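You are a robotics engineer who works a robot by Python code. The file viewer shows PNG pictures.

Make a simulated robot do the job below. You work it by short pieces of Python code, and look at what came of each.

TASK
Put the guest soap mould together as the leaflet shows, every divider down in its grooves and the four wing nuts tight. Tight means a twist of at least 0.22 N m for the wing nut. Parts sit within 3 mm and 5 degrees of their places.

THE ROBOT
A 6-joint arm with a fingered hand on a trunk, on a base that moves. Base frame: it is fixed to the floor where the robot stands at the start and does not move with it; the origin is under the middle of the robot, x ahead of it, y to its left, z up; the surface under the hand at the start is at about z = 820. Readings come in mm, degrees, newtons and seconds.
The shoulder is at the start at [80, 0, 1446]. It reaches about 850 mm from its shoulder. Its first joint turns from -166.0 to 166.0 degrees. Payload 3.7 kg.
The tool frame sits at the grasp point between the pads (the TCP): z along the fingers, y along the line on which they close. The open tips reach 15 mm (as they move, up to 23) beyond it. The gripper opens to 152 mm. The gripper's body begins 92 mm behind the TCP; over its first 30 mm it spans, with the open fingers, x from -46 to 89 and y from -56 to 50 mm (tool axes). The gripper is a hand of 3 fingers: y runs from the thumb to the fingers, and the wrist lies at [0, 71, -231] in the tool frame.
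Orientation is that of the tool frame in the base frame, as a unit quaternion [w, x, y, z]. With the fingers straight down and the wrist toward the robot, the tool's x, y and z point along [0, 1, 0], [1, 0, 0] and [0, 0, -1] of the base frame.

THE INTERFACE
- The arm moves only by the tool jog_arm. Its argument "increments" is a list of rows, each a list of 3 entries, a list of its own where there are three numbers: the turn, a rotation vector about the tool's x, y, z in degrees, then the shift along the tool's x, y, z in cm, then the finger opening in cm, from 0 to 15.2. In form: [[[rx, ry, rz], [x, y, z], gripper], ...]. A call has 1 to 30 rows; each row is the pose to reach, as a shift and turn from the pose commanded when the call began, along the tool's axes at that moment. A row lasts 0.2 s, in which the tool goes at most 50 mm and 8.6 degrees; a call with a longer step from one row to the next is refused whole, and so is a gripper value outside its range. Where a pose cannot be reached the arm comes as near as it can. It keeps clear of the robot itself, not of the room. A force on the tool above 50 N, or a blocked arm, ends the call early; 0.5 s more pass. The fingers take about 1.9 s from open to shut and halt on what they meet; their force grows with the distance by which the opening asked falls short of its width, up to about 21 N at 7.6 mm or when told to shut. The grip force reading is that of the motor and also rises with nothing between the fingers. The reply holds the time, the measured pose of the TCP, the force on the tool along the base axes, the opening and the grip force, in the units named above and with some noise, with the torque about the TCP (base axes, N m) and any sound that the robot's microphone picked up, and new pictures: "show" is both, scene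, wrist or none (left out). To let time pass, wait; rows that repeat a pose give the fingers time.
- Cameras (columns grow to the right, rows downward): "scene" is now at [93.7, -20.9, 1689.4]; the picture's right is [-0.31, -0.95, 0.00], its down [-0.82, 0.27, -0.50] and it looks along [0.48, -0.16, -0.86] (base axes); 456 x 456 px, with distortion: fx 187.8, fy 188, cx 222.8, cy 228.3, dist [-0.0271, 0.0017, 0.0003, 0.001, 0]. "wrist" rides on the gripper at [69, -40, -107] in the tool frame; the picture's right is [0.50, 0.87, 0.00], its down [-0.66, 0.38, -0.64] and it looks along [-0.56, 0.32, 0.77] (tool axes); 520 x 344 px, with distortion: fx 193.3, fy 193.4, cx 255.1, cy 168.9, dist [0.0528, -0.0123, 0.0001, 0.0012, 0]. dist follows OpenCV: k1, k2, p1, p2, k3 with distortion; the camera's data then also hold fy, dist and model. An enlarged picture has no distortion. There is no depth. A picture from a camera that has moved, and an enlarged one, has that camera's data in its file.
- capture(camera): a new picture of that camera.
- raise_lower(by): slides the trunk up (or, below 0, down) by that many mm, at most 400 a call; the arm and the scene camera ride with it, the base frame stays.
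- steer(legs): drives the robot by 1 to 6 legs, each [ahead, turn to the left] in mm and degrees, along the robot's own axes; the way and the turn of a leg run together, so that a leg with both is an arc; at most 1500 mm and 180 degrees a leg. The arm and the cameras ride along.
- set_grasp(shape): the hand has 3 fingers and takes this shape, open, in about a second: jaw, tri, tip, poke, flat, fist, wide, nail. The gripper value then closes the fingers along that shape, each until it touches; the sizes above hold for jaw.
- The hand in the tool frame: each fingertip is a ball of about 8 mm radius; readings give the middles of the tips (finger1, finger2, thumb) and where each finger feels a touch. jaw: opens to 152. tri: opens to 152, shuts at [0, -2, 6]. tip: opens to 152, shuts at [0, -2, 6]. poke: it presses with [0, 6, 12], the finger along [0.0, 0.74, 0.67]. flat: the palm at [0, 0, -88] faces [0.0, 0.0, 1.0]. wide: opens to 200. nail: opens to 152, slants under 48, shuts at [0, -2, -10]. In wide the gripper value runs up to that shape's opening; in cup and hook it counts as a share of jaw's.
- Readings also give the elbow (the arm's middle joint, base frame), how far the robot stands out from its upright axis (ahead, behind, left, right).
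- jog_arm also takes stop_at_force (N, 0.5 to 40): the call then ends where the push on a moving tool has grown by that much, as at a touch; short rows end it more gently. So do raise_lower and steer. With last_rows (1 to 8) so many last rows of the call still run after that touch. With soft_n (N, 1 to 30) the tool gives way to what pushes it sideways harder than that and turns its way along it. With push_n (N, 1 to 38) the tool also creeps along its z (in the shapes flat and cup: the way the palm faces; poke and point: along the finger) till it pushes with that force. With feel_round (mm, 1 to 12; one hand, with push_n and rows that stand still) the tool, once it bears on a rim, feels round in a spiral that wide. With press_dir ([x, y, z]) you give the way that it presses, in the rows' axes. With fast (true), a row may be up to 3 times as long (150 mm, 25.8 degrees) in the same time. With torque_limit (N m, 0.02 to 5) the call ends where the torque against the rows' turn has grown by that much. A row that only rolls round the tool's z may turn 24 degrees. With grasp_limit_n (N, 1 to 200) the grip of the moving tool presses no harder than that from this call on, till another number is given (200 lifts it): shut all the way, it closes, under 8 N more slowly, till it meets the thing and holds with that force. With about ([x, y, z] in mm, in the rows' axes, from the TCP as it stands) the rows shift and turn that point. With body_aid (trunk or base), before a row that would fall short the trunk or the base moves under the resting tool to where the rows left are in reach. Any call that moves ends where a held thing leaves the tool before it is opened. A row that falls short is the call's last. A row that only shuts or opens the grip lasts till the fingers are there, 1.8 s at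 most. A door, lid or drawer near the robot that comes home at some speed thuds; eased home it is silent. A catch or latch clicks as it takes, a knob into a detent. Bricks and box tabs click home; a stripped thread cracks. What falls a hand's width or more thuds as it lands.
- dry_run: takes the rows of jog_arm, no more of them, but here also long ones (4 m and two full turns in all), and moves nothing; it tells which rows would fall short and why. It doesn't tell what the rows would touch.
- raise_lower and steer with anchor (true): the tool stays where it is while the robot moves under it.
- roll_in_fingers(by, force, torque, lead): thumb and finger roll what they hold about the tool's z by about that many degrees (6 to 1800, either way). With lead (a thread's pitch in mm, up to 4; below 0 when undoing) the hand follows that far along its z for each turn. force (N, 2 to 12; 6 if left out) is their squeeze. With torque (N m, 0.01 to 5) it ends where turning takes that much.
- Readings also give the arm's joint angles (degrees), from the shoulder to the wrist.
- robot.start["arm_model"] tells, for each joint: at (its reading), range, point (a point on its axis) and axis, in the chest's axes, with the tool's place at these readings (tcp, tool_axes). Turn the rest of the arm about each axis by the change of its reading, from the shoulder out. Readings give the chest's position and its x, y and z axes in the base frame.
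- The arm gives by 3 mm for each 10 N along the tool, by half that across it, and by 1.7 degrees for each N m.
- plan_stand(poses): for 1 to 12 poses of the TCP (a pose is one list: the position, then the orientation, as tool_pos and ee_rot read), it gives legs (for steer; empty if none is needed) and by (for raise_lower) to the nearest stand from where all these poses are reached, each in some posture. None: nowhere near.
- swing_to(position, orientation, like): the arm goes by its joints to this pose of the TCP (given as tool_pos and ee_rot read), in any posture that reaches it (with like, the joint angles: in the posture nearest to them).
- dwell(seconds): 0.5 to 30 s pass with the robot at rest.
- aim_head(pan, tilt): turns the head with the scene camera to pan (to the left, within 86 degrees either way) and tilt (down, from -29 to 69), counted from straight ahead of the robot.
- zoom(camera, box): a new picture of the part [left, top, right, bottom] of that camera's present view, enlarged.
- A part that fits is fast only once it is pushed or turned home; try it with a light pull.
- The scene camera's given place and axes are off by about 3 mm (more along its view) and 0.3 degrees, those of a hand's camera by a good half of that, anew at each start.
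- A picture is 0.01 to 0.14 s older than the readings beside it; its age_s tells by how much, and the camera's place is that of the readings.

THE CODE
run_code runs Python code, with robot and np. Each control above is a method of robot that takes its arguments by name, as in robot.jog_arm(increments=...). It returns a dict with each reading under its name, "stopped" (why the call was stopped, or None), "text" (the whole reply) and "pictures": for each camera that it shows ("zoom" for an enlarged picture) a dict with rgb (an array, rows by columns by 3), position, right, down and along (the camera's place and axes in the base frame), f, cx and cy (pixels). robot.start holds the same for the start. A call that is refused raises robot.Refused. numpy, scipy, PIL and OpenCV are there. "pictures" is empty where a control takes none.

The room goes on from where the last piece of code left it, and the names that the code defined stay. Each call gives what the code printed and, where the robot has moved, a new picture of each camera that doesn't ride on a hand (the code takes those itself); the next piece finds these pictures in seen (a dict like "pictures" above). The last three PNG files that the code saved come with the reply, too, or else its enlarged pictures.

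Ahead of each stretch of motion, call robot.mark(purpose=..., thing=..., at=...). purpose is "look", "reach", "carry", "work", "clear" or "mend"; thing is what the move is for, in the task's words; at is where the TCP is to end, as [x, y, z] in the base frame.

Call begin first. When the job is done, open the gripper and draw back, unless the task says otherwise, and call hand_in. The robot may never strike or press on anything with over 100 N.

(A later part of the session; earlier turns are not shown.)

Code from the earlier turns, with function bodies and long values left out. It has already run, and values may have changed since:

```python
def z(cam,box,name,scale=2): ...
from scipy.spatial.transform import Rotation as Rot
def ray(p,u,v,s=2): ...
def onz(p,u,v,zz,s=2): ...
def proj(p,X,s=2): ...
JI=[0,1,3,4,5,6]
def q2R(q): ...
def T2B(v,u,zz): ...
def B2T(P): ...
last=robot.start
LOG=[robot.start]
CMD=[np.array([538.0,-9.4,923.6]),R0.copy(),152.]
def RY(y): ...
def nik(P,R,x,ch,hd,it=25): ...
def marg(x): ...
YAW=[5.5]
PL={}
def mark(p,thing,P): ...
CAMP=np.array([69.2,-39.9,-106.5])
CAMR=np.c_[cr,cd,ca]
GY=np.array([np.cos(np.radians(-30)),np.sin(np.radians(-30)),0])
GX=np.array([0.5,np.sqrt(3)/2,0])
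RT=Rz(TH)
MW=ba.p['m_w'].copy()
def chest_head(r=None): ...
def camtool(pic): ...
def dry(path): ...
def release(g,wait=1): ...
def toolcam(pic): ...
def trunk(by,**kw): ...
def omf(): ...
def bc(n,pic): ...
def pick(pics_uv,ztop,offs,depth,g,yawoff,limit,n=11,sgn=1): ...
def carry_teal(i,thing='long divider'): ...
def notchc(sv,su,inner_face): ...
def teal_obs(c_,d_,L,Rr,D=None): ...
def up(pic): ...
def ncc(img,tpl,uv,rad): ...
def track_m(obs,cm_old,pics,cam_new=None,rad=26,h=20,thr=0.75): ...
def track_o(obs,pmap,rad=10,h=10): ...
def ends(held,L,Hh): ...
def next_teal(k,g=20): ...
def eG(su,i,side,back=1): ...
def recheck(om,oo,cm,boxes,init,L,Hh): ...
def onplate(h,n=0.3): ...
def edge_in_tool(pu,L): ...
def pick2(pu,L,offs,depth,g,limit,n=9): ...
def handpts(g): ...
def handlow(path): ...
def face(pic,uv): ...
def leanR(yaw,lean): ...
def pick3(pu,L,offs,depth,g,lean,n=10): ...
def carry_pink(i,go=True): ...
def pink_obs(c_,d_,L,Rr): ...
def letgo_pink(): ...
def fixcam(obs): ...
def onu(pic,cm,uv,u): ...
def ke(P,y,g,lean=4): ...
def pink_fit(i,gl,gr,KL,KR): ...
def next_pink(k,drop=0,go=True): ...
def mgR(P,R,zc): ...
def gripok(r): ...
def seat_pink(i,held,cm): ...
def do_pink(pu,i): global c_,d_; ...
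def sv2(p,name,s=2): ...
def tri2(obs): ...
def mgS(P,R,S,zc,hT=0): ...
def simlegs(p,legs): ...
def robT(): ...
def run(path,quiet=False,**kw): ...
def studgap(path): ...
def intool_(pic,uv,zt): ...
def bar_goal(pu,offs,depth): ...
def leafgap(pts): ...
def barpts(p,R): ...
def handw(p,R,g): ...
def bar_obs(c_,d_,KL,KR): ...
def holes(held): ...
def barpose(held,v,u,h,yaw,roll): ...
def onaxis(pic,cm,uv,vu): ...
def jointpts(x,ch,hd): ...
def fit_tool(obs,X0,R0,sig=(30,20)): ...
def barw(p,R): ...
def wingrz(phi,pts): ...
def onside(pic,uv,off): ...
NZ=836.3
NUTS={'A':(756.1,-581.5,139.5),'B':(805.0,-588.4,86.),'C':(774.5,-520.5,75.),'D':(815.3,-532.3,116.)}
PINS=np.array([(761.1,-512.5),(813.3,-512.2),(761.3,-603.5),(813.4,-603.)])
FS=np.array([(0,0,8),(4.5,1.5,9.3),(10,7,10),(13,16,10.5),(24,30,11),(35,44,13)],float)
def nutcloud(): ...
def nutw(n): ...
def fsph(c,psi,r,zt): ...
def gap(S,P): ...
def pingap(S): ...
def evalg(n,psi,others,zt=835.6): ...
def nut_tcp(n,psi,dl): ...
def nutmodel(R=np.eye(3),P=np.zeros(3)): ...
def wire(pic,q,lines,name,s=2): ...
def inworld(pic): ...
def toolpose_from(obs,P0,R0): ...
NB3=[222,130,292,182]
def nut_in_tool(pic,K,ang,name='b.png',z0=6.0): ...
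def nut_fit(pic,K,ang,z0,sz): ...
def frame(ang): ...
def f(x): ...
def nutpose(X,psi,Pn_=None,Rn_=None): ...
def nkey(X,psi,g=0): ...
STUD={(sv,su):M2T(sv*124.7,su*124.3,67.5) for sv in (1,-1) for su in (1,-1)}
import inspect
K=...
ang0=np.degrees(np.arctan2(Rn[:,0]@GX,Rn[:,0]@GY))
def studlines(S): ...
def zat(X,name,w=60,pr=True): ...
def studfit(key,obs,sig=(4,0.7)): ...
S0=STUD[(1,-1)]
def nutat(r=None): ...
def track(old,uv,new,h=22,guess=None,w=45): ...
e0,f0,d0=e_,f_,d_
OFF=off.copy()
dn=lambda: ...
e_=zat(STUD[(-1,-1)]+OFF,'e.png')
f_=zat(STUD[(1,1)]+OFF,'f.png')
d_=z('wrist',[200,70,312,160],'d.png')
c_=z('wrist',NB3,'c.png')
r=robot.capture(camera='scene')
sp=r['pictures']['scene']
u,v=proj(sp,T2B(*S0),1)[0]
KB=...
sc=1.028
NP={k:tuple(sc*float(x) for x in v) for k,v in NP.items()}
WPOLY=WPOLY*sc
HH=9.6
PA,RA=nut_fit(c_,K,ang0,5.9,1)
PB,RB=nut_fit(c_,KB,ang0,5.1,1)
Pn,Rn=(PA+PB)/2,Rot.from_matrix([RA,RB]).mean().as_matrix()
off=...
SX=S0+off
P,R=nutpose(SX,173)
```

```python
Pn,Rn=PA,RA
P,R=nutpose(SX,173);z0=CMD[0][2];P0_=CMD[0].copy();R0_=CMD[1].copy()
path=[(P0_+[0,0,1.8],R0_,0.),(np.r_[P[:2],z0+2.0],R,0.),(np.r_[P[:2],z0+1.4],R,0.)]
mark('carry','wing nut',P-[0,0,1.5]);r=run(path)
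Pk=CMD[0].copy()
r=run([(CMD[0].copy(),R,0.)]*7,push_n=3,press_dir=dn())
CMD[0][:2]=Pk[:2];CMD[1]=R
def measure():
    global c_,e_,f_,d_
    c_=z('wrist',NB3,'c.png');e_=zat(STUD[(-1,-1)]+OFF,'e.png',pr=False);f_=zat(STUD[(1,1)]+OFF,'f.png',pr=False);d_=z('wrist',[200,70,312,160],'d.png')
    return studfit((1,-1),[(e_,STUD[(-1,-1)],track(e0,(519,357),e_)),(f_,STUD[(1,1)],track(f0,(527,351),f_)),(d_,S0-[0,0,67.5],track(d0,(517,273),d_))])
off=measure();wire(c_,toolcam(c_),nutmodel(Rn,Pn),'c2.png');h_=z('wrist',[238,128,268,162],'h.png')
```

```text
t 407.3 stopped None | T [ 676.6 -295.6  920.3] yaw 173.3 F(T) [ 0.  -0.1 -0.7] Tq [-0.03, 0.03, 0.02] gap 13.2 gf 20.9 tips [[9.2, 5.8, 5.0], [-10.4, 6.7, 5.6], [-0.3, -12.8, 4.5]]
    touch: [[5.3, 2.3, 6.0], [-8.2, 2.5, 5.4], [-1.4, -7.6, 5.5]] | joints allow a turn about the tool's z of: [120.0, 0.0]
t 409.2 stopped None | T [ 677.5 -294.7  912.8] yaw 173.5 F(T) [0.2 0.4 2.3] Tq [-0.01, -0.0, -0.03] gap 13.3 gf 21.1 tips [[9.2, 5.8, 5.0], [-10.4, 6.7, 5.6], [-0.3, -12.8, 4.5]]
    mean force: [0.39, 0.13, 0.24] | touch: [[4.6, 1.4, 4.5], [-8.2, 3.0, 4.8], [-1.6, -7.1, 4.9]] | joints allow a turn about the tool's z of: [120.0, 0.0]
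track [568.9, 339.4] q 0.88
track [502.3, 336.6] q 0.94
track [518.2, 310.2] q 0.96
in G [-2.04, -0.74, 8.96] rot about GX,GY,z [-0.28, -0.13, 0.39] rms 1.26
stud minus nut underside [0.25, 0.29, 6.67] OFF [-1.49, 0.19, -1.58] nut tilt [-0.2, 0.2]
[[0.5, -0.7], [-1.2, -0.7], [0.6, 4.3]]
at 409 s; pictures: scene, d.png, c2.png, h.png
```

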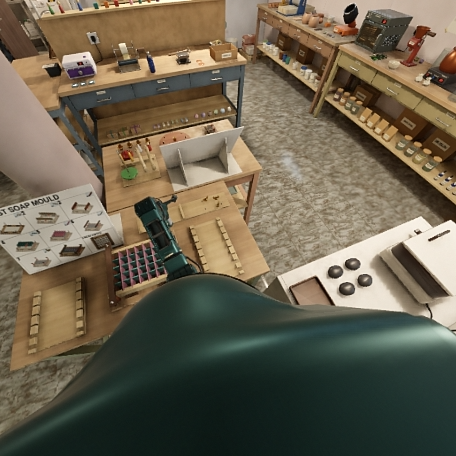

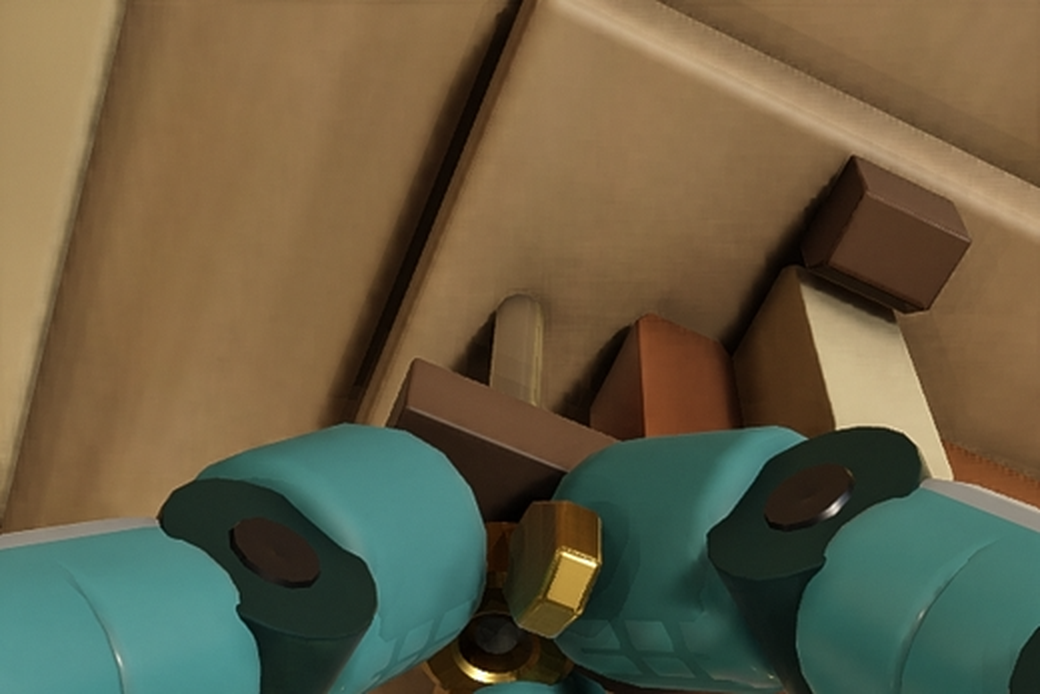

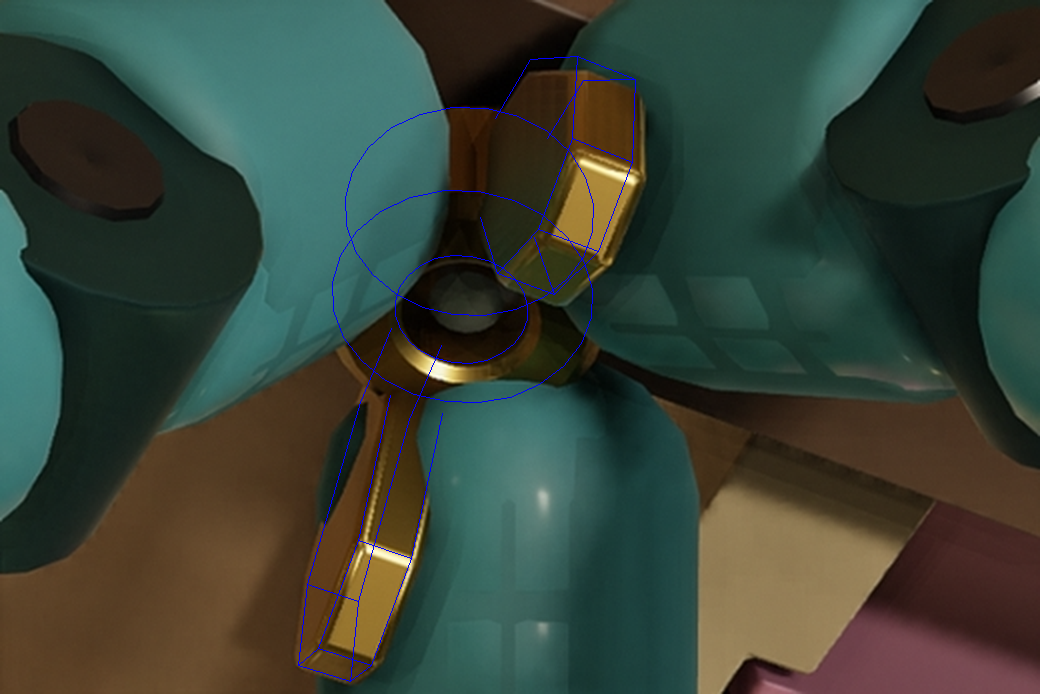

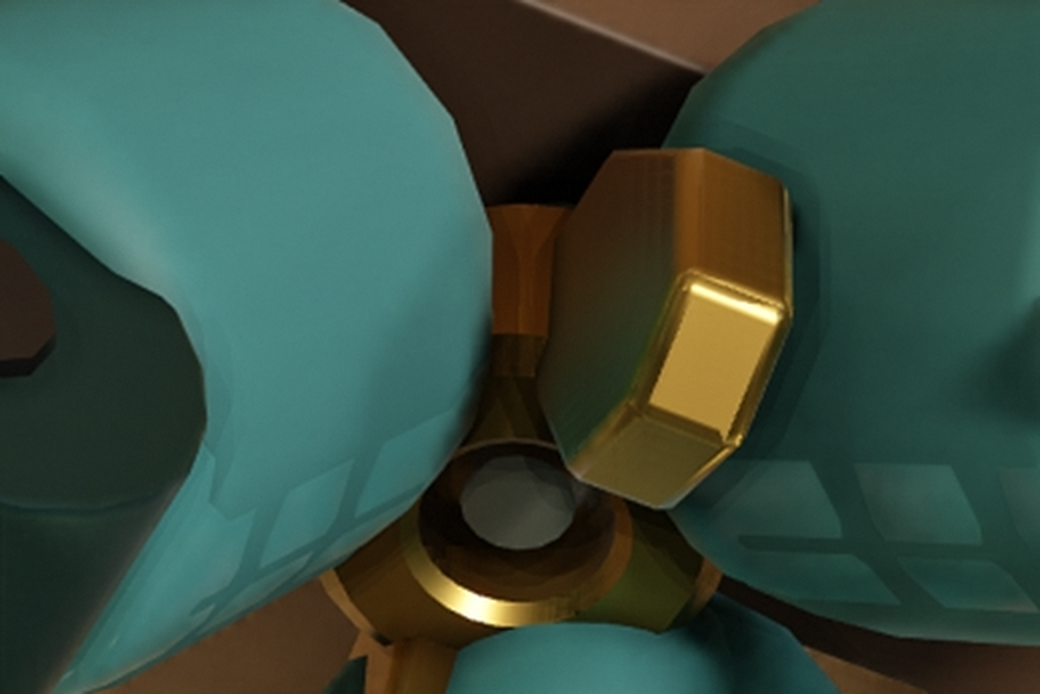

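```python
Pn,Rn=PB,RB
def turnpath(A,deg,step=8,dz=0,g=None,ramp=True):
    """rows that turn the tool clockwise (deg>0) about the upright through the tool point A"""
    X=CMD[0]+CMD[1]@A;n=int(np.ceil(abs(deg)/step))+(1 if ramp else 0)
    w=np.ones(n)
    if ramp: w[0]=w[-1]=0.5
    a=np.cumsum(w)/w.sum();out=[]
    for f in a:
        Q=Rot.from_rotvec([0,0,-np.radians(deg*f)]).as_matrix();R=Q@CMD[1]
        out.append((X-R@A+[0,0,dz*f],R,CMD[2] if g is None else g))
    return out
A=-1.6*np.array(GX)-0.7*np.array(GY)+[0,0,8.5]
p=turnpath(A,92)
print(mgR(B2T(p[-1][0]),p[-1][1],1383),dry(p))
mark('work','wing nut',p[-1][0]);Pk,Rk=p[-1][0].copy(),p[-1][1].copy()
r=run(p,push_n=3,press_dir=dn(),torque_limit=0.2)
if not r['stopped']: CMD[0][:2]=Pk[:2];CMD[1]=Rk
c_=z('wrist',NB3,'c.png');d_=z('wrist',[200,70,312,160],'d.png');h_=z('wrist',[238,128,268,162],'h.png')
```

```text
(9, 41) True
t 412.3 stopped None | T [ 676.3 -291.   913.4] yaw 81.0 F(T) [-0.4  3.   0.9] Tq [0.0, 0.0, 0.04] gap 13.6 gf 21.1 tips [[8.6, 4.9, 4.3], [-11.9, 5.9, 6.0], [-0.3, -12.8, 4.5]]
    touch: [[5.4, 1.1, 4.4], [-9.0, 2.7, 5.5], [-1.0, -8.0, 5.3]] | joints allow a turn about the tool's z of: [10.0, -100.0]
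at 412 s; pictures: scene, c.png, d.png, h.png
```

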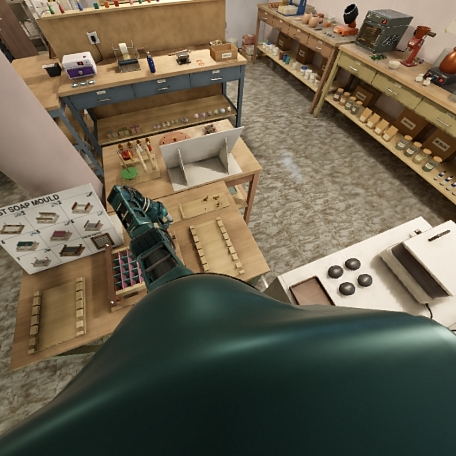

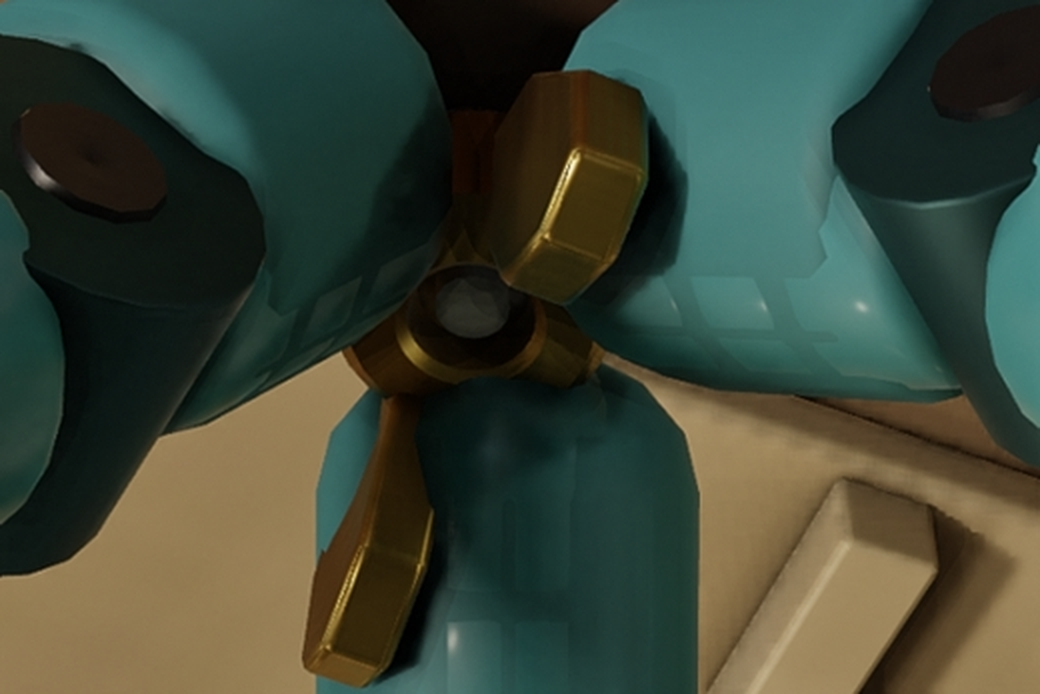

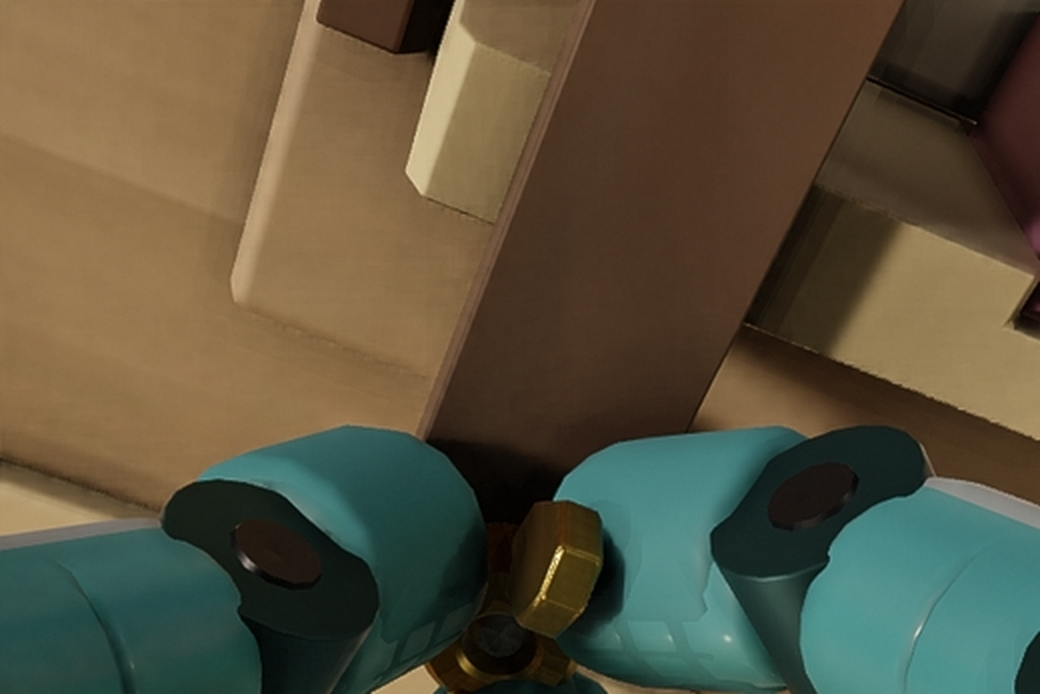

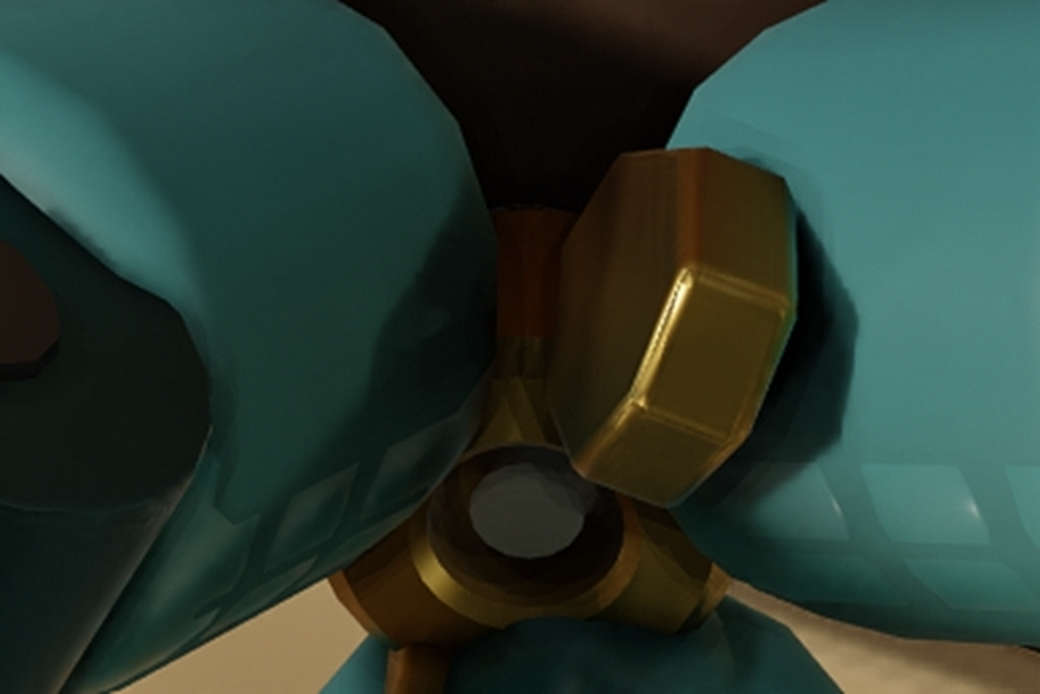

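```python
X=B2T(CMD[0]+CMD[1]@A);print('stud by hand',X,'SX',SX,'CMD',B2T(CMD[0]),YAW)
wd=RT.T@CMD[1]@Rn[:,0];print('near wing azimuth',np.degrees(np.arctan2(wd[1],wd[0])))
# tip places in tri for several openings, from the log
seen_={}
for l in LOG:
    if l.get('shape')=='tri' and l['grip_force']<6: seen_[round(l['finger_gap'])]=l['fingertips']
for k in sorted(seen_): print(k,seen_[k])
def az(a): return np.array([np.cos(np.radians(a)),np.sin(np.radians(a)),0])
for ps in (81,90,100,120):
    print(ps,[mgR(np.r_[SX[:2],921]+19*az(a)-42*az(ps-60),RY(ps),1383) for a in range(0,360,45)])
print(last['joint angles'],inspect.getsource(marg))
```

```text
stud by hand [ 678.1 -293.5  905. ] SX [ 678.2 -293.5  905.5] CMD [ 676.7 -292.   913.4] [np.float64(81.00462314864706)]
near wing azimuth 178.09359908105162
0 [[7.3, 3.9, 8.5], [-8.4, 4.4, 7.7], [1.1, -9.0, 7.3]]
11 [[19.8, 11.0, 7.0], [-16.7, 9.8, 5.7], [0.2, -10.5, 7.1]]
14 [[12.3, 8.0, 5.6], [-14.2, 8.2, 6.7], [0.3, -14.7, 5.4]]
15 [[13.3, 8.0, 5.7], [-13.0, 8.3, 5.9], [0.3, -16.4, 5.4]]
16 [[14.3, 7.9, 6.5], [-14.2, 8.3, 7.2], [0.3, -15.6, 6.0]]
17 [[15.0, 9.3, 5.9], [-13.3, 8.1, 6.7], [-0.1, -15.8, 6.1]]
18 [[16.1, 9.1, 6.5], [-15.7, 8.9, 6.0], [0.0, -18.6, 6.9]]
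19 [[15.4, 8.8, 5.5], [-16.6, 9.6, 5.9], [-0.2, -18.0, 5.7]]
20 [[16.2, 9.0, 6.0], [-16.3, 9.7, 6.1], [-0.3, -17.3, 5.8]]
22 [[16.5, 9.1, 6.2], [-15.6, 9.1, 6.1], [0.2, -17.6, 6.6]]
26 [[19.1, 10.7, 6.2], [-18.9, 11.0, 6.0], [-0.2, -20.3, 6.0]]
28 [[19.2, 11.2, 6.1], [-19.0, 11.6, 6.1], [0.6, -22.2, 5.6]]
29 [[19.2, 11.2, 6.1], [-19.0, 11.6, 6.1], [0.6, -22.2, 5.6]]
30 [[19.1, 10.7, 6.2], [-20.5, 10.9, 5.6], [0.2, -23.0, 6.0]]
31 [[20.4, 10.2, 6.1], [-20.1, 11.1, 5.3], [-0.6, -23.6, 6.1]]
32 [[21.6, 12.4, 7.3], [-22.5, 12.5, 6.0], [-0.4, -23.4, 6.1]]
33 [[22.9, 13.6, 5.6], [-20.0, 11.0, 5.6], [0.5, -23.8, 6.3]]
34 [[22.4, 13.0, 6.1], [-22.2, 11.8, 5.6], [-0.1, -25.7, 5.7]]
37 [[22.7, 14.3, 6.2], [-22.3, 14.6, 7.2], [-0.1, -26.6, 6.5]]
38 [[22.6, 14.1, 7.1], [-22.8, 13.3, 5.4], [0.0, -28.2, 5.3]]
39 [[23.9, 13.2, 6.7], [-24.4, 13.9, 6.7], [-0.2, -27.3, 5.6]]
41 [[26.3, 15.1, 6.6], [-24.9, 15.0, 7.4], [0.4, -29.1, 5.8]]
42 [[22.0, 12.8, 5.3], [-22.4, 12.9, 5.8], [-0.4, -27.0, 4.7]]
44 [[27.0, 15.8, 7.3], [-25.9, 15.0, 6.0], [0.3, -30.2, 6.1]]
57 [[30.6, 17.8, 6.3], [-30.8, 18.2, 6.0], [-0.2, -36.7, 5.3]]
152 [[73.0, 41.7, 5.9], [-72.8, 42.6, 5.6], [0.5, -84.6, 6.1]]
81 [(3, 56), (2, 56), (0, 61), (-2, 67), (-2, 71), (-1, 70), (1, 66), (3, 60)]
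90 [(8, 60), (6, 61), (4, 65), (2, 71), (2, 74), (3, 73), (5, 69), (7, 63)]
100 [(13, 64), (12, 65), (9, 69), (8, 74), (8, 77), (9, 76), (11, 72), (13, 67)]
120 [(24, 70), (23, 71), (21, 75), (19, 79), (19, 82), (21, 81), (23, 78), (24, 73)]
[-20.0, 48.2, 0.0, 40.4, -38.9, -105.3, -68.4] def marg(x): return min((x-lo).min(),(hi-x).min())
at 412 s; pictures: none, as the robot has not moved
```

```python
FAZ={'f1':60,'f2':-60,'th':180}
def fpose(S,fn,a,R_,tipz,psi,g):
    P=np.r_[S[:2],tipz+6]+R_*az(a)-(8+g/2)*az(psi+FAZ[fn]);return (T2B(*P),RY(psi),float(g))
def pathmarg(path):
    ch,hd=chest_head();x=np.array(last['joint angles'])[JI];m=[];dq=[]
    for P,R,g in path:
        x2,e=nik(P,R,x,ch,hd);dq.append(np.abs(x2-x).max());x=x2;m.append(marg(x) if e<0.5 else -99)
    return round(min(m),1),round(max(dq[1:] or [0]),1)
SX=np.array([678.2,-293.5,905.5]);HT=908.1
aa=21-np.cumsum([0,8,14,22]+[30]*17+[18,8])
path=[]
for i,a in enumerate(aa):
    f=min(1,(i+1)/4);ps=81+19*min(1,(i+1)/8)
    path.append(fpose(SX,'f2',a,21-2*f,907.4+f*7.6+(a-21)/360,ps,28+24*f))
print(aa[-1],pathmarg(path),dry(path));PL['slack']=0
mark('work','wing nut',path[-1][0])
release(28);r=run(path)
def nutzoom(S,name,w=56): return zat(S+[0,0,3],name,w=w,pr=False)
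c_=nutzoom(SX,'c.png');CA=aa[-1]
```

```text
-559 (np.float64(8.7), np.float64(4.8)) True
t 413.8 stopped None | T [ 677.1 -292.   911.8] yaw 81.1 F(T) [ 0.  -0.5 -0.7] Tq [-0.02, -0.0, -0.02] gap 31.1 gf 0.0 tips [[18.6, 10.8, 5.5], [-20.3, 12.0, 6.0], [0.9, -22.1, 6.6]]
    mean force: [-0.18, 2.51, 0.76] | joints allow a turn about the tool's z of: [10.0, -100.0]
t 418.9 stopped None | T [ 633.7 -310.7  919.3] yaw 100.1 F(T) [-1.4 -3.6  3.5] Tq [0.09, -0.11, -0.08] gap 51.7 gf 0.0 tips [[29.7, 17.0, 5.6], [-26.0, 14.3, 5.3], [0.3, -34.2, 5.8]]
    touch: [-, [-40.8, 23.2, -0.6], -] | joints allow a turn about the tool's z of: [20.0, -80.0]
at 420 s; pictures: scene, c.png
```

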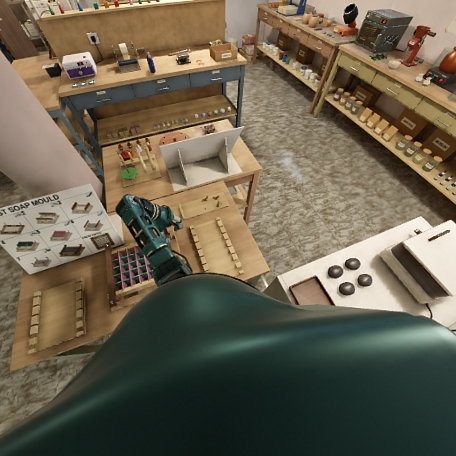

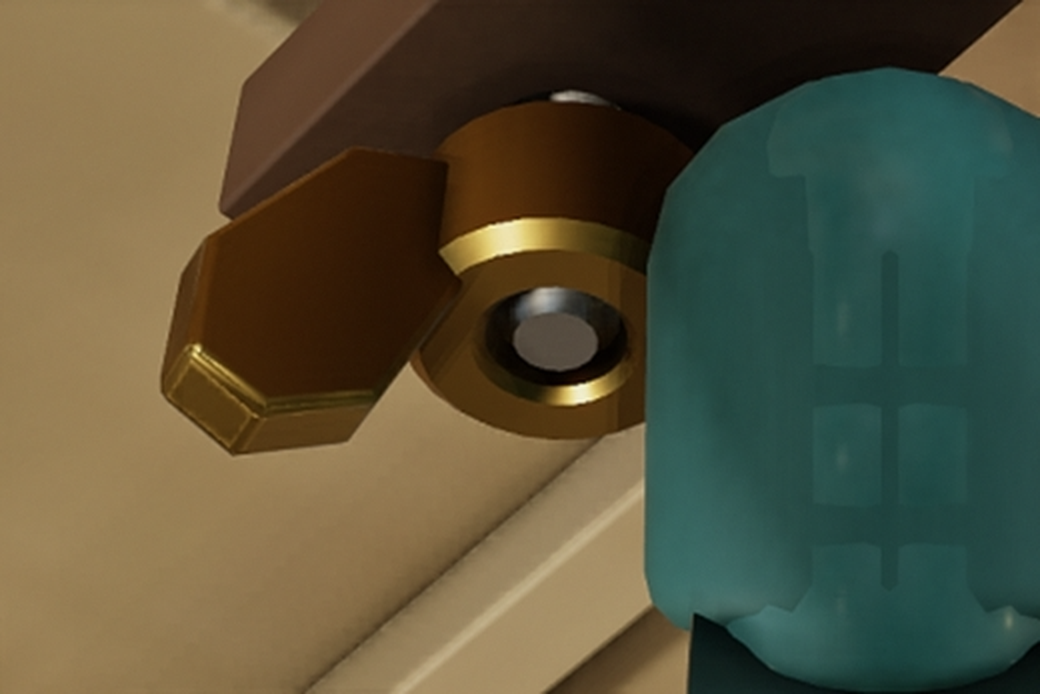

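```python
q=inworld(c_)
def depth(pic,tip,bore):
    q=inworld(pic);T=onz(q,*tip,905.5);o,d=ray(q,*bore);t=((T-o)[:2]@d[:2])/(d[:2]@d[:2]);Bc=o+t*d
    print('stud at',T.round(2).tolist(),'stud tip above hub top %.2f'%(905.5-Bc[2]),'side miss %.2f'%np.linalg.norm((Bc-T)[:2]));return T,Bc[2]
def wingaz(pic,T,ht,uv,key='na'):
    W_=onz(inworld(pic),*uv,ht+NP[key][2])-T;a=np.degrees(np.arctan2(W_[1],W_[0]));print('wing az %.1f r %.1f (%.1f)'%(a,np.hypot(*W_[:2]),NP[key][0]));return a
T_,ht=depth(c_,(555,341),(553,346));wingaz(c_,T_,ht,(246,434))
def crank(S,fn,a0,deg,R0,R1,tz0,tz1,psi0,psi1=None,g=52,step=30,pitch=1.0):
    w=[0.3,0.65]+[1.0]*max(0,int(round(deg/step-1.9)))+[0.65,0.3];aa=a0-deg*np.cumsum(w)/sum(w);out=[]
    for i,a in enumerate(aa):
        f=min(1,(i+1)/3);ps=psi0 if psi1 is None else psi0+(psi1-psi0)*(i+1)/len(aa)
        out.append(fpose(S,fn,a,R0+(R1-R0)*f,tz0+(tz1-tz0)*f+(a-a0)/360*pitch,ps,g))
    return out,aa[-1]
tz=CMD[0][2]-6
path,CA2=crank(SX,'f2',CA,520,19,16.5,tz,ht+8,100)
print(tz,ht+8,CA2,pathmarg(path));mark('work','wing nut',path[-1][0]);r=run(path);CA=CA2
c0_=c_;c_=nutzoom(SX,'c.png')
```

```text
stud at [679.39, -291.1, 905.5] stud tip above hub top -0.34 side miss 0.07
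wing az -79.1 r 14.1 (14.3)
913.3888888888889 913.8352970517573 -1079.0 (np.float64(9.2), np.float64(3.3))
t 424.1 stopped None | T [ 660.1 -317.   922.2] yaw 101.2 F(T) [-14.6  -1.   10.9] Tq [0.26, -0.21, 0.29] gap 51.2 gf 0.2 tips [[29.7, 17.0, 5.6], [-23.7, 14.1, 4.9], [0.3, -34.2, 5.8]]
    touch: [-, [-31.5, 18.7, 7.2], -] | joints allow a turn about the tool's z of: [50.0, -80.0]
at 424 s; pictures: scene, c.png
```

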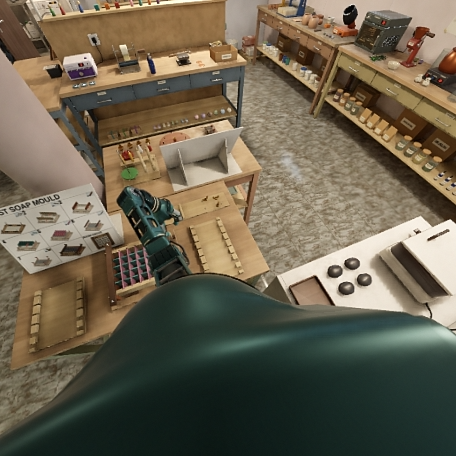

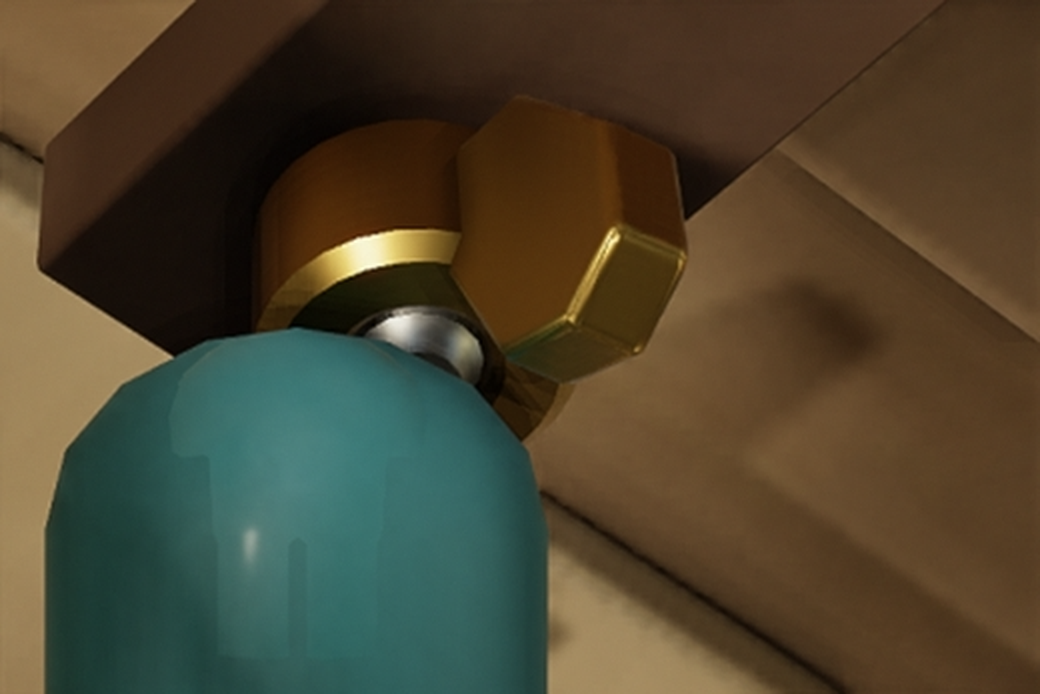

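```python
Rm=q2R(last['ee_rot']);print('pose error',B2T(np.array(last['tool_pos'])-CMD[0]),np.degrees(Rot.from_matrix(Rm@CMD[1].T).as_rotvec()))
p_,R_=camtool(c_);print('by camera',B2T(p_-CMD[0]))
tz=CMD[0][2]-6;print(tz)
path=[fpose(SX,'f2',-25,11,tz,100,52),fpose(SX,'f2',-68,12,tz,100,52),fpose(SX,'f2',-76,17,tz,100,52),fpose(SX,'f2',-78,20,tz,100,52)]
mark('mend','wing nut',path[-1][0]);r=run(path);CA=-78
c_=nutzoom(SX,'c.png')
```

```text
pose error [-8.5 -1.9  3.8] [0.2 0.4 1.2]
by camera [-6.8 -0.3  4.3]
912.3908526073128
t 425.3 stopped None | T [ 655.2 -334.1  917.2] yaw 100.3 F(T) [ 0.6 -0.2  0.8] Tq [0.02, -0.03, 0.0] gap 52.1 gf 0.2 tips [[29.7, 17.0, 5.6], [-29.0, 17.6, 5.8], [0.3, -34.2, 5.8]]
    joints allow a turn about the tool's z of: [30.0, -70.0]
at 425 s; pictures: scene, c.png
```

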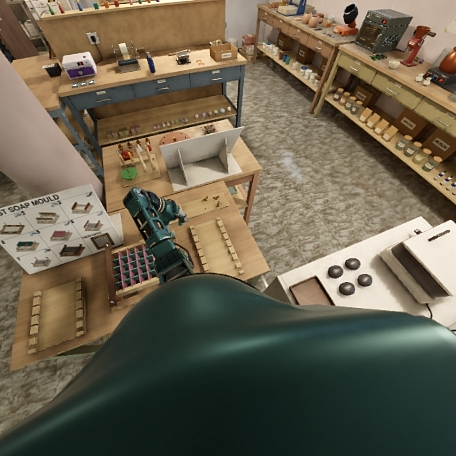

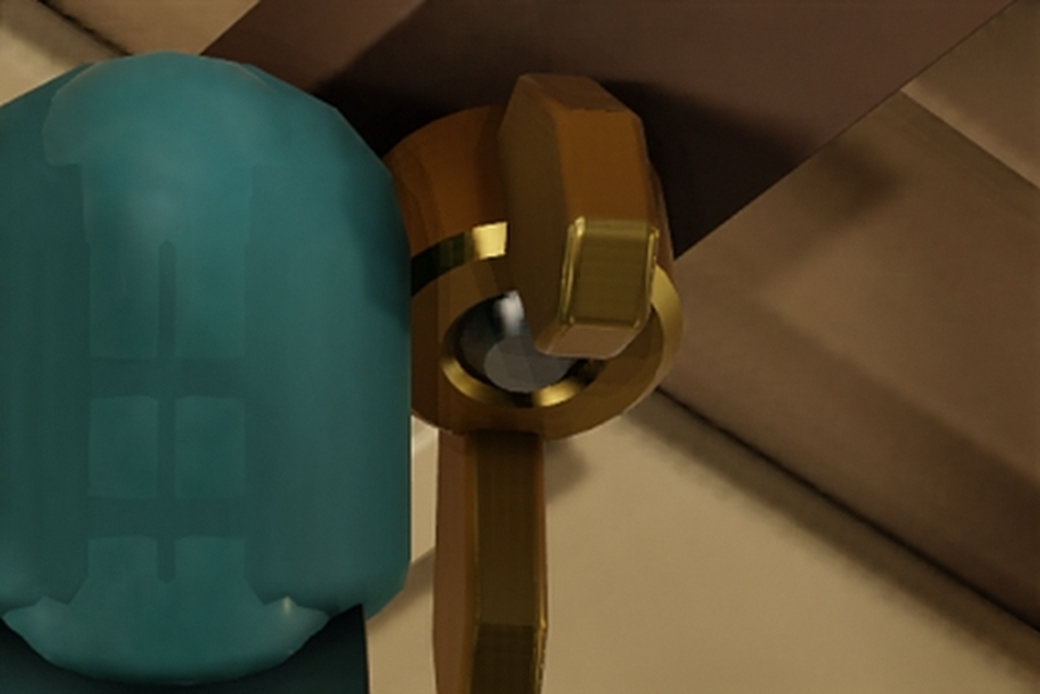

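```python
T_,ht=depth(c_,(525,365),(523,347));wa=wingaz(c_,T_,ht,(606,322))
print(FS.round(1).tolist(),WPOLY.round(1).tolist())
import time
WP=np.array(WPOLY,float);WP[:,1]-=0.6;E0=WP;E1=np.roll(WP,-1,0);ED=E1-E0;EL=(ED**2).sum(1)
sgn=np.sign(np.sum(E0[:,0]*E1[:,1]-E1[:,0]*E0[:,1]))
SS=np.arange(0,26,2.5)
def simcrank(rows,th0,par,dt=0.001,rec=False):
    """rows (n,3): tip centre in finger axes (x = the finger's outward way, z over the hub top); th0 wing angle in degrees"""
    N=len(par['tau']);rows=np.array(rows,float)
    if rows.ndim==2: rows=np.repeat(rows[:,None,:],N,1)
    th=np.radians(th0)*np.ones(N);c=rows[0].copy();dl=np.zeros((N,3));ft=np.zeros((N,2,3));fmax=np.zeros(N);log=[]
    seg=np.c_[SS*0.707,0*SS,SS*0.707];n_=int(0.2/dt);ar=np.arange(N);pp=c+par['err'];dth=np.zeros(N);F=np.zeros((N,3))
    for i in range(len(rows)+1):
        a=rows[min(i,len(rows)-1)];b=rows[min(i+1,len(rows)-1)]
        for j in range(n_):
            c+=(a+(b-a)*j/n_-c)*dt/par['lag'][:,None];p=c+par['err']+dl;dp=p-pp;pp=p
            S=p[:,None,:]+seg[None];F=np.zeros((N,3));Tq=np.zeros(N)
            for w in (0,1):
                cs,sn=np.cos(th+w*np.pi),np.sin(th+w*np.pi)
                x=S[...,0]*cs[:,None]+S[...,1]*sn[:,None];y=-S[...,0]*sn[:,None]+S[...,1]*cs[:,None];zz=S[...,2]
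                rx=x[...,None]-E0[:,0];rz=zz[...,None]-E0[:,1];t=np.clip((rx*ED[:,0]+rz*ED[:,1])/EL,0,1)
                ex=rx-t*ED[:,0];ez=rz-t*ED[:,1];d2=ex*ex+ez*ez;k=d2.argmin(-1)[...,None]
                ins=(sgn*(ED[:,0]*rz-ED[:,1]*rx)>0).all(-1)
                ex=np.where(ins,0,np.take_along_axis(ex,k,-1)[...,0]);ez=np.where(ins,0,np.take_along_axis(ez,k,-1)[...,0]);ey=y-np.clip(y,-1.7,1.7)
                d=np.sqrt(ex*ex+ey*ey+ez*ez)+1e-9;m=d.argmin(1);d=d[ar,m];e=np.c_[ex[ar,m]*cs-ey[ar,m]*sn,ex[ar,m]*sn+ey[ar,m]*cs,ez[ar,m]]
                nn=e/d[:,None];fn=np.maximum(par['rad']-d,0)*8;cp=S[ar,m]-e
                rel=dp-np.c_[-cp[:,1]*dth,cp[:,0]*dth,0*dth];f=ft[:,w]-6*rel;f-=nn*(f*nn).sum(1)[:,None]
                f*=np.minimum(1,par['mu']*fn/(np.linalg.norm(f,axis=1)+1e-9))[:,None];ft[:,w]=f
                ff=nn*fn[:,None]+f;F+=ff;Tq-=cp[:,0]*ff[:,1]-cp[:,1]*ff[:,0]
            rs=np.c_[np.clip(dl[:,0]/2.5,-1,1)*0.8+np.sign(dl[:,0])*np.maximum(np.abs(dl[:,0])-par['slack'],0)/par['cr'],dl[:,1]/par['cl'],dl[:,2]/0.4]
            dl+=(F-rs)*dt/0.03
            dth=np.sign(Tq)*np.maximum(np.abs(Tq)-par['tau'],0)*dt/3.5;th+=dth;fmax=np.maximum(fmax,np.linalg.norm(F,axis=1))
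        if rec: log.append((p.copy(),np.degrees(th),F.copy()))
    return (np.degrees(th),fmax,F,log)
def pars(N,seed=0,tau=(20,70),e=1.0):
    g=np.random.default_rng(seed)
    return dict(tau=g.uniform(*tau,N),mu=g.uniform(0.5,1.3,N),err=g.uniform(-1.5,1.5,(N,3))*e,lag=g.uniform(0.06,0.16,N),rad=g.uniform(7.5,9,N),slack=g.uniform(1,3,N),cr=g.uniform(0.5,0.9,N),cl=g.uniform(0.4,1.0,N))
def circ(a0,deg,R0,R1,h0,h1,step=30):
    w=[0,0.3,0.65]+[1.0]*max(0,int(round(deg/step-1.9)))+[0.65,0.3];aa=a0-deg*np.cumsum(w)/sum(w);f=np.minimum(1,np.arange(len(aa))/3);R_=R0+(R1-R0)*f
    return np.c_[R_*np.cos(np.radians(aa)),R_*np.sin(np.radians(aa)),h0+(h1-h0)*f]
t0=time.time();P_=pars(24)
th,fm,F,_=simcrank(circ(121+8,528,19,16.5,7.5,8),55,P_);print(time.time()-t0)
for i in np.argsort(P_['tau']): print('tau %.0f mu %.2f turned %.0f fmax %.1f'%(P_['tau'][i],P_['mu'][i],55-th[i],fm[i]),F[i])
```

```text
stud at [680.73, -291.21, 905.5] stud tip above hub top 1.17 side miss 0.00
wing az -146.8 r 14.1 (14.3)
[[0.0, 0.0, 8.0], [4.5, 1.5, 9.3], [10.0, 7.0, 10.0], [13.0, 16.0, 10.5], [24.0, 30.0, 11.0], [35.0, 44.0, 13.0]] [[6.3, 0.7], [9.3, 9.6], [14.4, 12.7], [18.1, 10.5], [18.4, 3.7], [12.2, -5.7], [7.5, -6.9]]
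2.4263505935668945
tau 20 mu 0.75 turned 481 fmax 10.3 [0.8 1.4 0. ]
tau 21 mu 1.28 turned 352 fmax 15.7 [0. 0. 0.]
tau 21 mu 0.81 turned 486 fmax 10.2 [1.  1.7 0. ]
tau 22 mu 1.21 turned 376 fmax 18.5 [0. 0. 0.]
tau 22 mu 1.30 turned 295 fmax 14.1 [-6.5 11.3  1.3]
tau 26 mu 1.21 turned 299 fmax 15.0 [-4.5 11.   0.7]
tau 29 mu 0.79 turned 381 fmax 20.1 [0. 0. 0.]
tau 33 mu 0.81 turned 363 fmax 22.8 [0. 0. 0.]
tau 35 mu 0.98 turned 317 fmax 27.6 [0. 0. 0.]
tau 41 mu 0.77 turned 358 fmax 17.7 [0. 0. 0.]
tau 47 mu 0.76 turned 352 fmax 17.0 [0. 0. 0.]
tau 47 mu 0.61 turned 372 fmax 18.1 [0. 0. 0.]
tau 50 mu 1.05 turned 261 fmax 22.3 [-10.9  13.4   3.2]
tau 52 mu 0.99 turned 250 fmax 16.1 [-12.    9.    2.9]
tau 52 mu 1.00 turned 288 fmax 17.2 [-3.1 11.1  1.1]
tau 54 mu 0.68 turned 354 fmax 20.2 [0. 0. 0.]
tau 56 mu 0.81 turned 266 fmax 25.1 [-10.7  15.4   4.6]
tau 56 mu 1.25 turned 177 fmax 19.2 [0. 0. 0.]
tau 61 mu 1.05 turned 293 fmax 22.4 [1.2 6.1 0. ]
tau 61 mu 0.92 turned 254 fmax 18.3 [-12.8  12.3   4. ]
tau 63 mu 0.89 turned 233 fmax 18.1 [-13.7   7.1   4.2]
tau 63 mu 0.96 turned 244 fmax 16.3 [-11.5  10.2   4.1]
tau 66 mu 1.02 turned 239 fmax 26.0 [-0.8 -0.8  0.2]
tau 67 mu 1.08 turned 232 fmax 21.2 [0. 0. 0.]
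at 425 s; pictures: none, as the robot has not moved
```

```python
def batch(paths,th0,N=24,seed=1,tau=(15,45),e=1.0):
    P_=pars(N,seed,tau,e);M=len(paths);PP={k:np.concatenate([v]*M) for k,v in P_.items()}
    rows=np.concatenate([np.repeat(p[:,None,:],N,1) for p in paths],1)
    th,fm,F,_=simcrank(rows,th0,PP);return (th0-th).reshape(M,N),fm.reshape(M,N),P_
t0=time.time()
cfg=[(R_,h) for R_ in (17,19,21,23) for h in (3,7,11)]
tu,fm,P_=batch([circ(-90,540,R_,R_,h,h) for R_,h in cfg],-150,N=20)
for c,t,f in zip(cfg,tu,fm): print(c,'ok %.2f'%np.mean(t>480),'fmax med %.1f max %.1f'%(np.median(f),f.max()),np.sort(t).round().astype(int).tolist())
print(time.time()-t0)
```

```text
(17, 3) ok 0.00 fmax med 24.7 max 33.9 [48, 124, 130, 145, 151, 151, 160, 167, 178, 308, 310, 311, 314, 316, 316, 316, 317, 317, 318, 321]
(17, 7) ok 0.15 fmax med 21.0 max 32.2 [220, 277, 301, 309, 311, 311, 312, 313, 313, 313, 313, 313, 314, 314, 315, 315, 318, 515, 526, 529]
(17, 11) ok 0.45 fmax med 13.5 max 20.3 [273, 274, 307, 309, 314, 317, 317, 324, 324, 333, 334, 504, 504, 506, 507, 513, 518, 519, 519, 521]
(19, 3) ok 0.05 fmax med 26.6 max 34.0 [139, 165, 166, 167, 170, 171, 172, 312, 313, 313, 316, 317, 317, 317, 318, 318, 319, 319, 321, 530]
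(19, 7) ok 0.45 fmax med 18.5 max 34.9 [309, 310, 311, 311, 313, 316, 317, 317, 317, 317, 319, 503, 510, 511, 513, 519, 520, 521, 523, 526]
(19, 11) ok 0.75 fmax med 10.4 max 26.0 [302, 312, 315, 318, 328, 499, 499, 500, 503, 503, 505, 509, 510, 512, 513, 515, 515, 515, 515, 517]
(21, 3) ok 0.15 fmax med 28.4 max 37.0 [159, 159, 165, 165, 166, 312, 315, 316, 316, 316, 317, 317, 318, 318, 318, 319, 320, 513, 521, 524]
(21, 7) ok 0.70 fmax med 11.9 max 38.3 [314, 316, 317, 319, 320, 327, 501, 504, 504, 508, 509, 513, 513, 514, 515, 516, 517, 518, 519, 520]
(21, 11) ok 0.90 fmax med 8.9 max 20.0 [313, 317, 494, 494, 499, 501, 502, 502, 503, 503, 504, 504, 505, 506, 507, 508, 509, 510, 510, 511]
(23, 3) ok 0.50 fmax med 23.5 max 40.5 [150, 151, 158, 159, 317, 319, 319, 320, 321, 322, 496, 504, 505, 507, 512, 512, 514, 517, 519, 521]
(23, 7) ok 0.90 fmax med 10.0 max 27.4 [317, 320, 497, 498, 498, 501, 504, 505, 505, 506, 507, 508, 510, 510, 510, 510, 512, 513, 514, 519]
(23, 11) ok 0.95 fmax med 5.5 max 19.1 [470, 486, 488, 492, 495, 497, 497, 498, 499, 499, 500, 501, 502, 502, 503, 504, 504, 505, 505, 507]
9.343103885650635
at 425 s; pictures: none, as the robot has not moved
```

```python
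def pars(N,seed=0,tau=(20,70),e=1.0):
    g=np.random.default_rng(seed)
    return dict(tau=g.uniform(*tau,N),mu=g.uniform(0.4,1.3,N),err=g.uniform(-1.5,1.5,(N,3))*e,lag=g.uniform(0.04,0.16,N),rad=g.uniform(7.3,9,N),slack=g.uniform(0.5,3,N),cr=g.uniform(0.5,0.9,N),cl=g.uniform(0.35,1.0,N))
def shape(x,aa):
    a=np.radians(aa);R_=x[0]+x[1]*np.cos(a)+x[2]*np.sin(a)+x[3]*np.cos(2*a)+x[4]*np.sin(2*a);h=x[5]+x[6]*np.cos(a)+x[7]*np.sin(a)
    return np.c_[R_*np.cos(a),R_*np.sin(a),h]
def angs(a0,deg,step=30):
    w=[0,0.3,0.65]+[1.0]*max(0,int(round(deg/step-1.9)))+[0.65,0.3];return a0-deg*np.cumsum(w)/sum(w)
g_r=np.random.default_rng(3);mu_=np.array([22.5,0,0,0,0,10,0,0.]);sd=np.array([1.3,1.3,1.3,1,1,1.5,1.5,1.5])
def gen(seed,M=20,N=28):
    global mu_,sd
    xs=np.vstack([mu_,mu_+sd*g_r.standard_normal((M-1,8))]);aa=angs(-90,450)
    tu,fm,_=batch([shape(x,aa) for x in xs],-150,N=N,seed=seed,tau=(8,55),e=1.2)
    cost=(tu<370).mean(1)*30+fm.mean(1);o=np.argsort(cost);el=xs[o[:6]]
    print('mean ok %.2f fm %.1f | best ok %.2f fm %.1f'%((tu[0]>=370).mean(),fm[0].mean(),(tu[o[0]]>=370).mean(),fm[o[0]].mean()),mu_)
    sd=0.6*sd+0.4*np.sqrt(((el-mu_)**2).mean(0));mu_=el.mean(0)
t0=time.time()
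for s in range(3): gen(s)
print(time.time()-t0)
```

```text
mean ok 0.89 fm 9.2 | best ok 0.89 fm 9.2 [22.5  0.   0.   0.   0.  10.   0.   0. ]
mean ok 0.96 fm 8.8 | best ok 0.96 fm 8.8 [21.7 -0.2  0.5  0.4  0.  10.2  0.1  0. ]
mean ok 1.00 fm 9.7 | best ok 0.96 fm 6.2 [21.8  0.1  0.4  0.4  0.3 10.7  0.   0.1]
42.41308569908142
at 425 s; pictures: none, as the robot has not moved
```

```python
t0=time.time()
for s in range(3,6): gen(s)
print(mu_,sd,time.time()-t0)
```

```text
mean ok 1.00 fm 6.6 | best ok 1.00 fm 6.2 [21.4 -0.8  0.2  0.6 -0.1 10.8 -0.   0.6]
mean ok 0.93 fm 8.6 | best ok 0.96 fm 7.8 [21.8 -0.1  0.2  0.4  0.  10.8  0.4  1.1]
mean ok 0.93 fm 6.5 | best ok 0.96 fm 5.5 [21.8 -1.1  0.2  0.3  0.1 10.5 -0.1  1.5]
[21.9 -1.8  0.1  0.4  0.6 10.   0.2  1.5] [0.5 1.2 0.5 0.5 0.5 0.7 0.9 0.5] 41.20517373085022
at 425 s; pictures: none, as the robot has not moved
```

```python
CX=np.array([21.7,-0.8,0.1,0.4,0.1,10.7,0,0.8])
r=robot.capture(camera='scene');sp=r['pictures']['scene']
u,v=proj(sp,T2B(790,-560,830),1)[0];s_=z('scene',[int(u-22),int(v-22),int(u+22),int(v+22)],'s.png')
print(NUTS,PINS,NZ)
for ps in range(118,136,3): print(ps,evalg('D',ps,['A','B']),[mgR(np.r_[nut_tcp('D',ps,4.5),842.5],leanR(ps,l),zc) for zc,l in ((1090,0),(1060,0),(1120,0))])
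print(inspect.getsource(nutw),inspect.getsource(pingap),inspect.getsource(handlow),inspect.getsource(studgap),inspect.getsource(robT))
```

```text
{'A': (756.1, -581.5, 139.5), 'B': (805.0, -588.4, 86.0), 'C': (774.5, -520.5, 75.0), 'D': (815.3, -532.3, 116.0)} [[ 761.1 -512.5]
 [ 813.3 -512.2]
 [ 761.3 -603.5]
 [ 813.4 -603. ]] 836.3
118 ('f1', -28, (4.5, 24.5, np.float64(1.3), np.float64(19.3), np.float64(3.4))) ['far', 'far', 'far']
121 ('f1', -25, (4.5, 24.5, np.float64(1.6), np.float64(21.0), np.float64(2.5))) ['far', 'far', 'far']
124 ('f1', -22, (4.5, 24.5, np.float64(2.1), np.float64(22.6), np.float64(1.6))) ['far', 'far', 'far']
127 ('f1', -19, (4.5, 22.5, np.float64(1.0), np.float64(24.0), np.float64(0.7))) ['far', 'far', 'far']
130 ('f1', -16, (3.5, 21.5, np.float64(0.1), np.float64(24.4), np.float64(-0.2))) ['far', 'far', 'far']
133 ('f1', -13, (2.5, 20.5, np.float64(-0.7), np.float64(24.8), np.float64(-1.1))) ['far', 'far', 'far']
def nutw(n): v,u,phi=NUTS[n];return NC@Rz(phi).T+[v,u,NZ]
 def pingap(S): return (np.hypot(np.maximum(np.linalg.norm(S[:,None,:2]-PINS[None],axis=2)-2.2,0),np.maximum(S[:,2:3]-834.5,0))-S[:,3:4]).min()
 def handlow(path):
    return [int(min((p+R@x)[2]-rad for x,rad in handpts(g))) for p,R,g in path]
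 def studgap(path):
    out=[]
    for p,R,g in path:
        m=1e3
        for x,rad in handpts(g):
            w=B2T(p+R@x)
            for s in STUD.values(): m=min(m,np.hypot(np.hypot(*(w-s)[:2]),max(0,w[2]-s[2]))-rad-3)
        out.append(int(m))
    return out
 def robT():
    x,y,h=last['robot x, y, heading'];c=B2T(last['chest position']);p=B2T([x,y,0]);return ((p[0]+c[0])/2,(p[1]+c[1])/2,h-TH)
at 425 s; pictures: s.png
```

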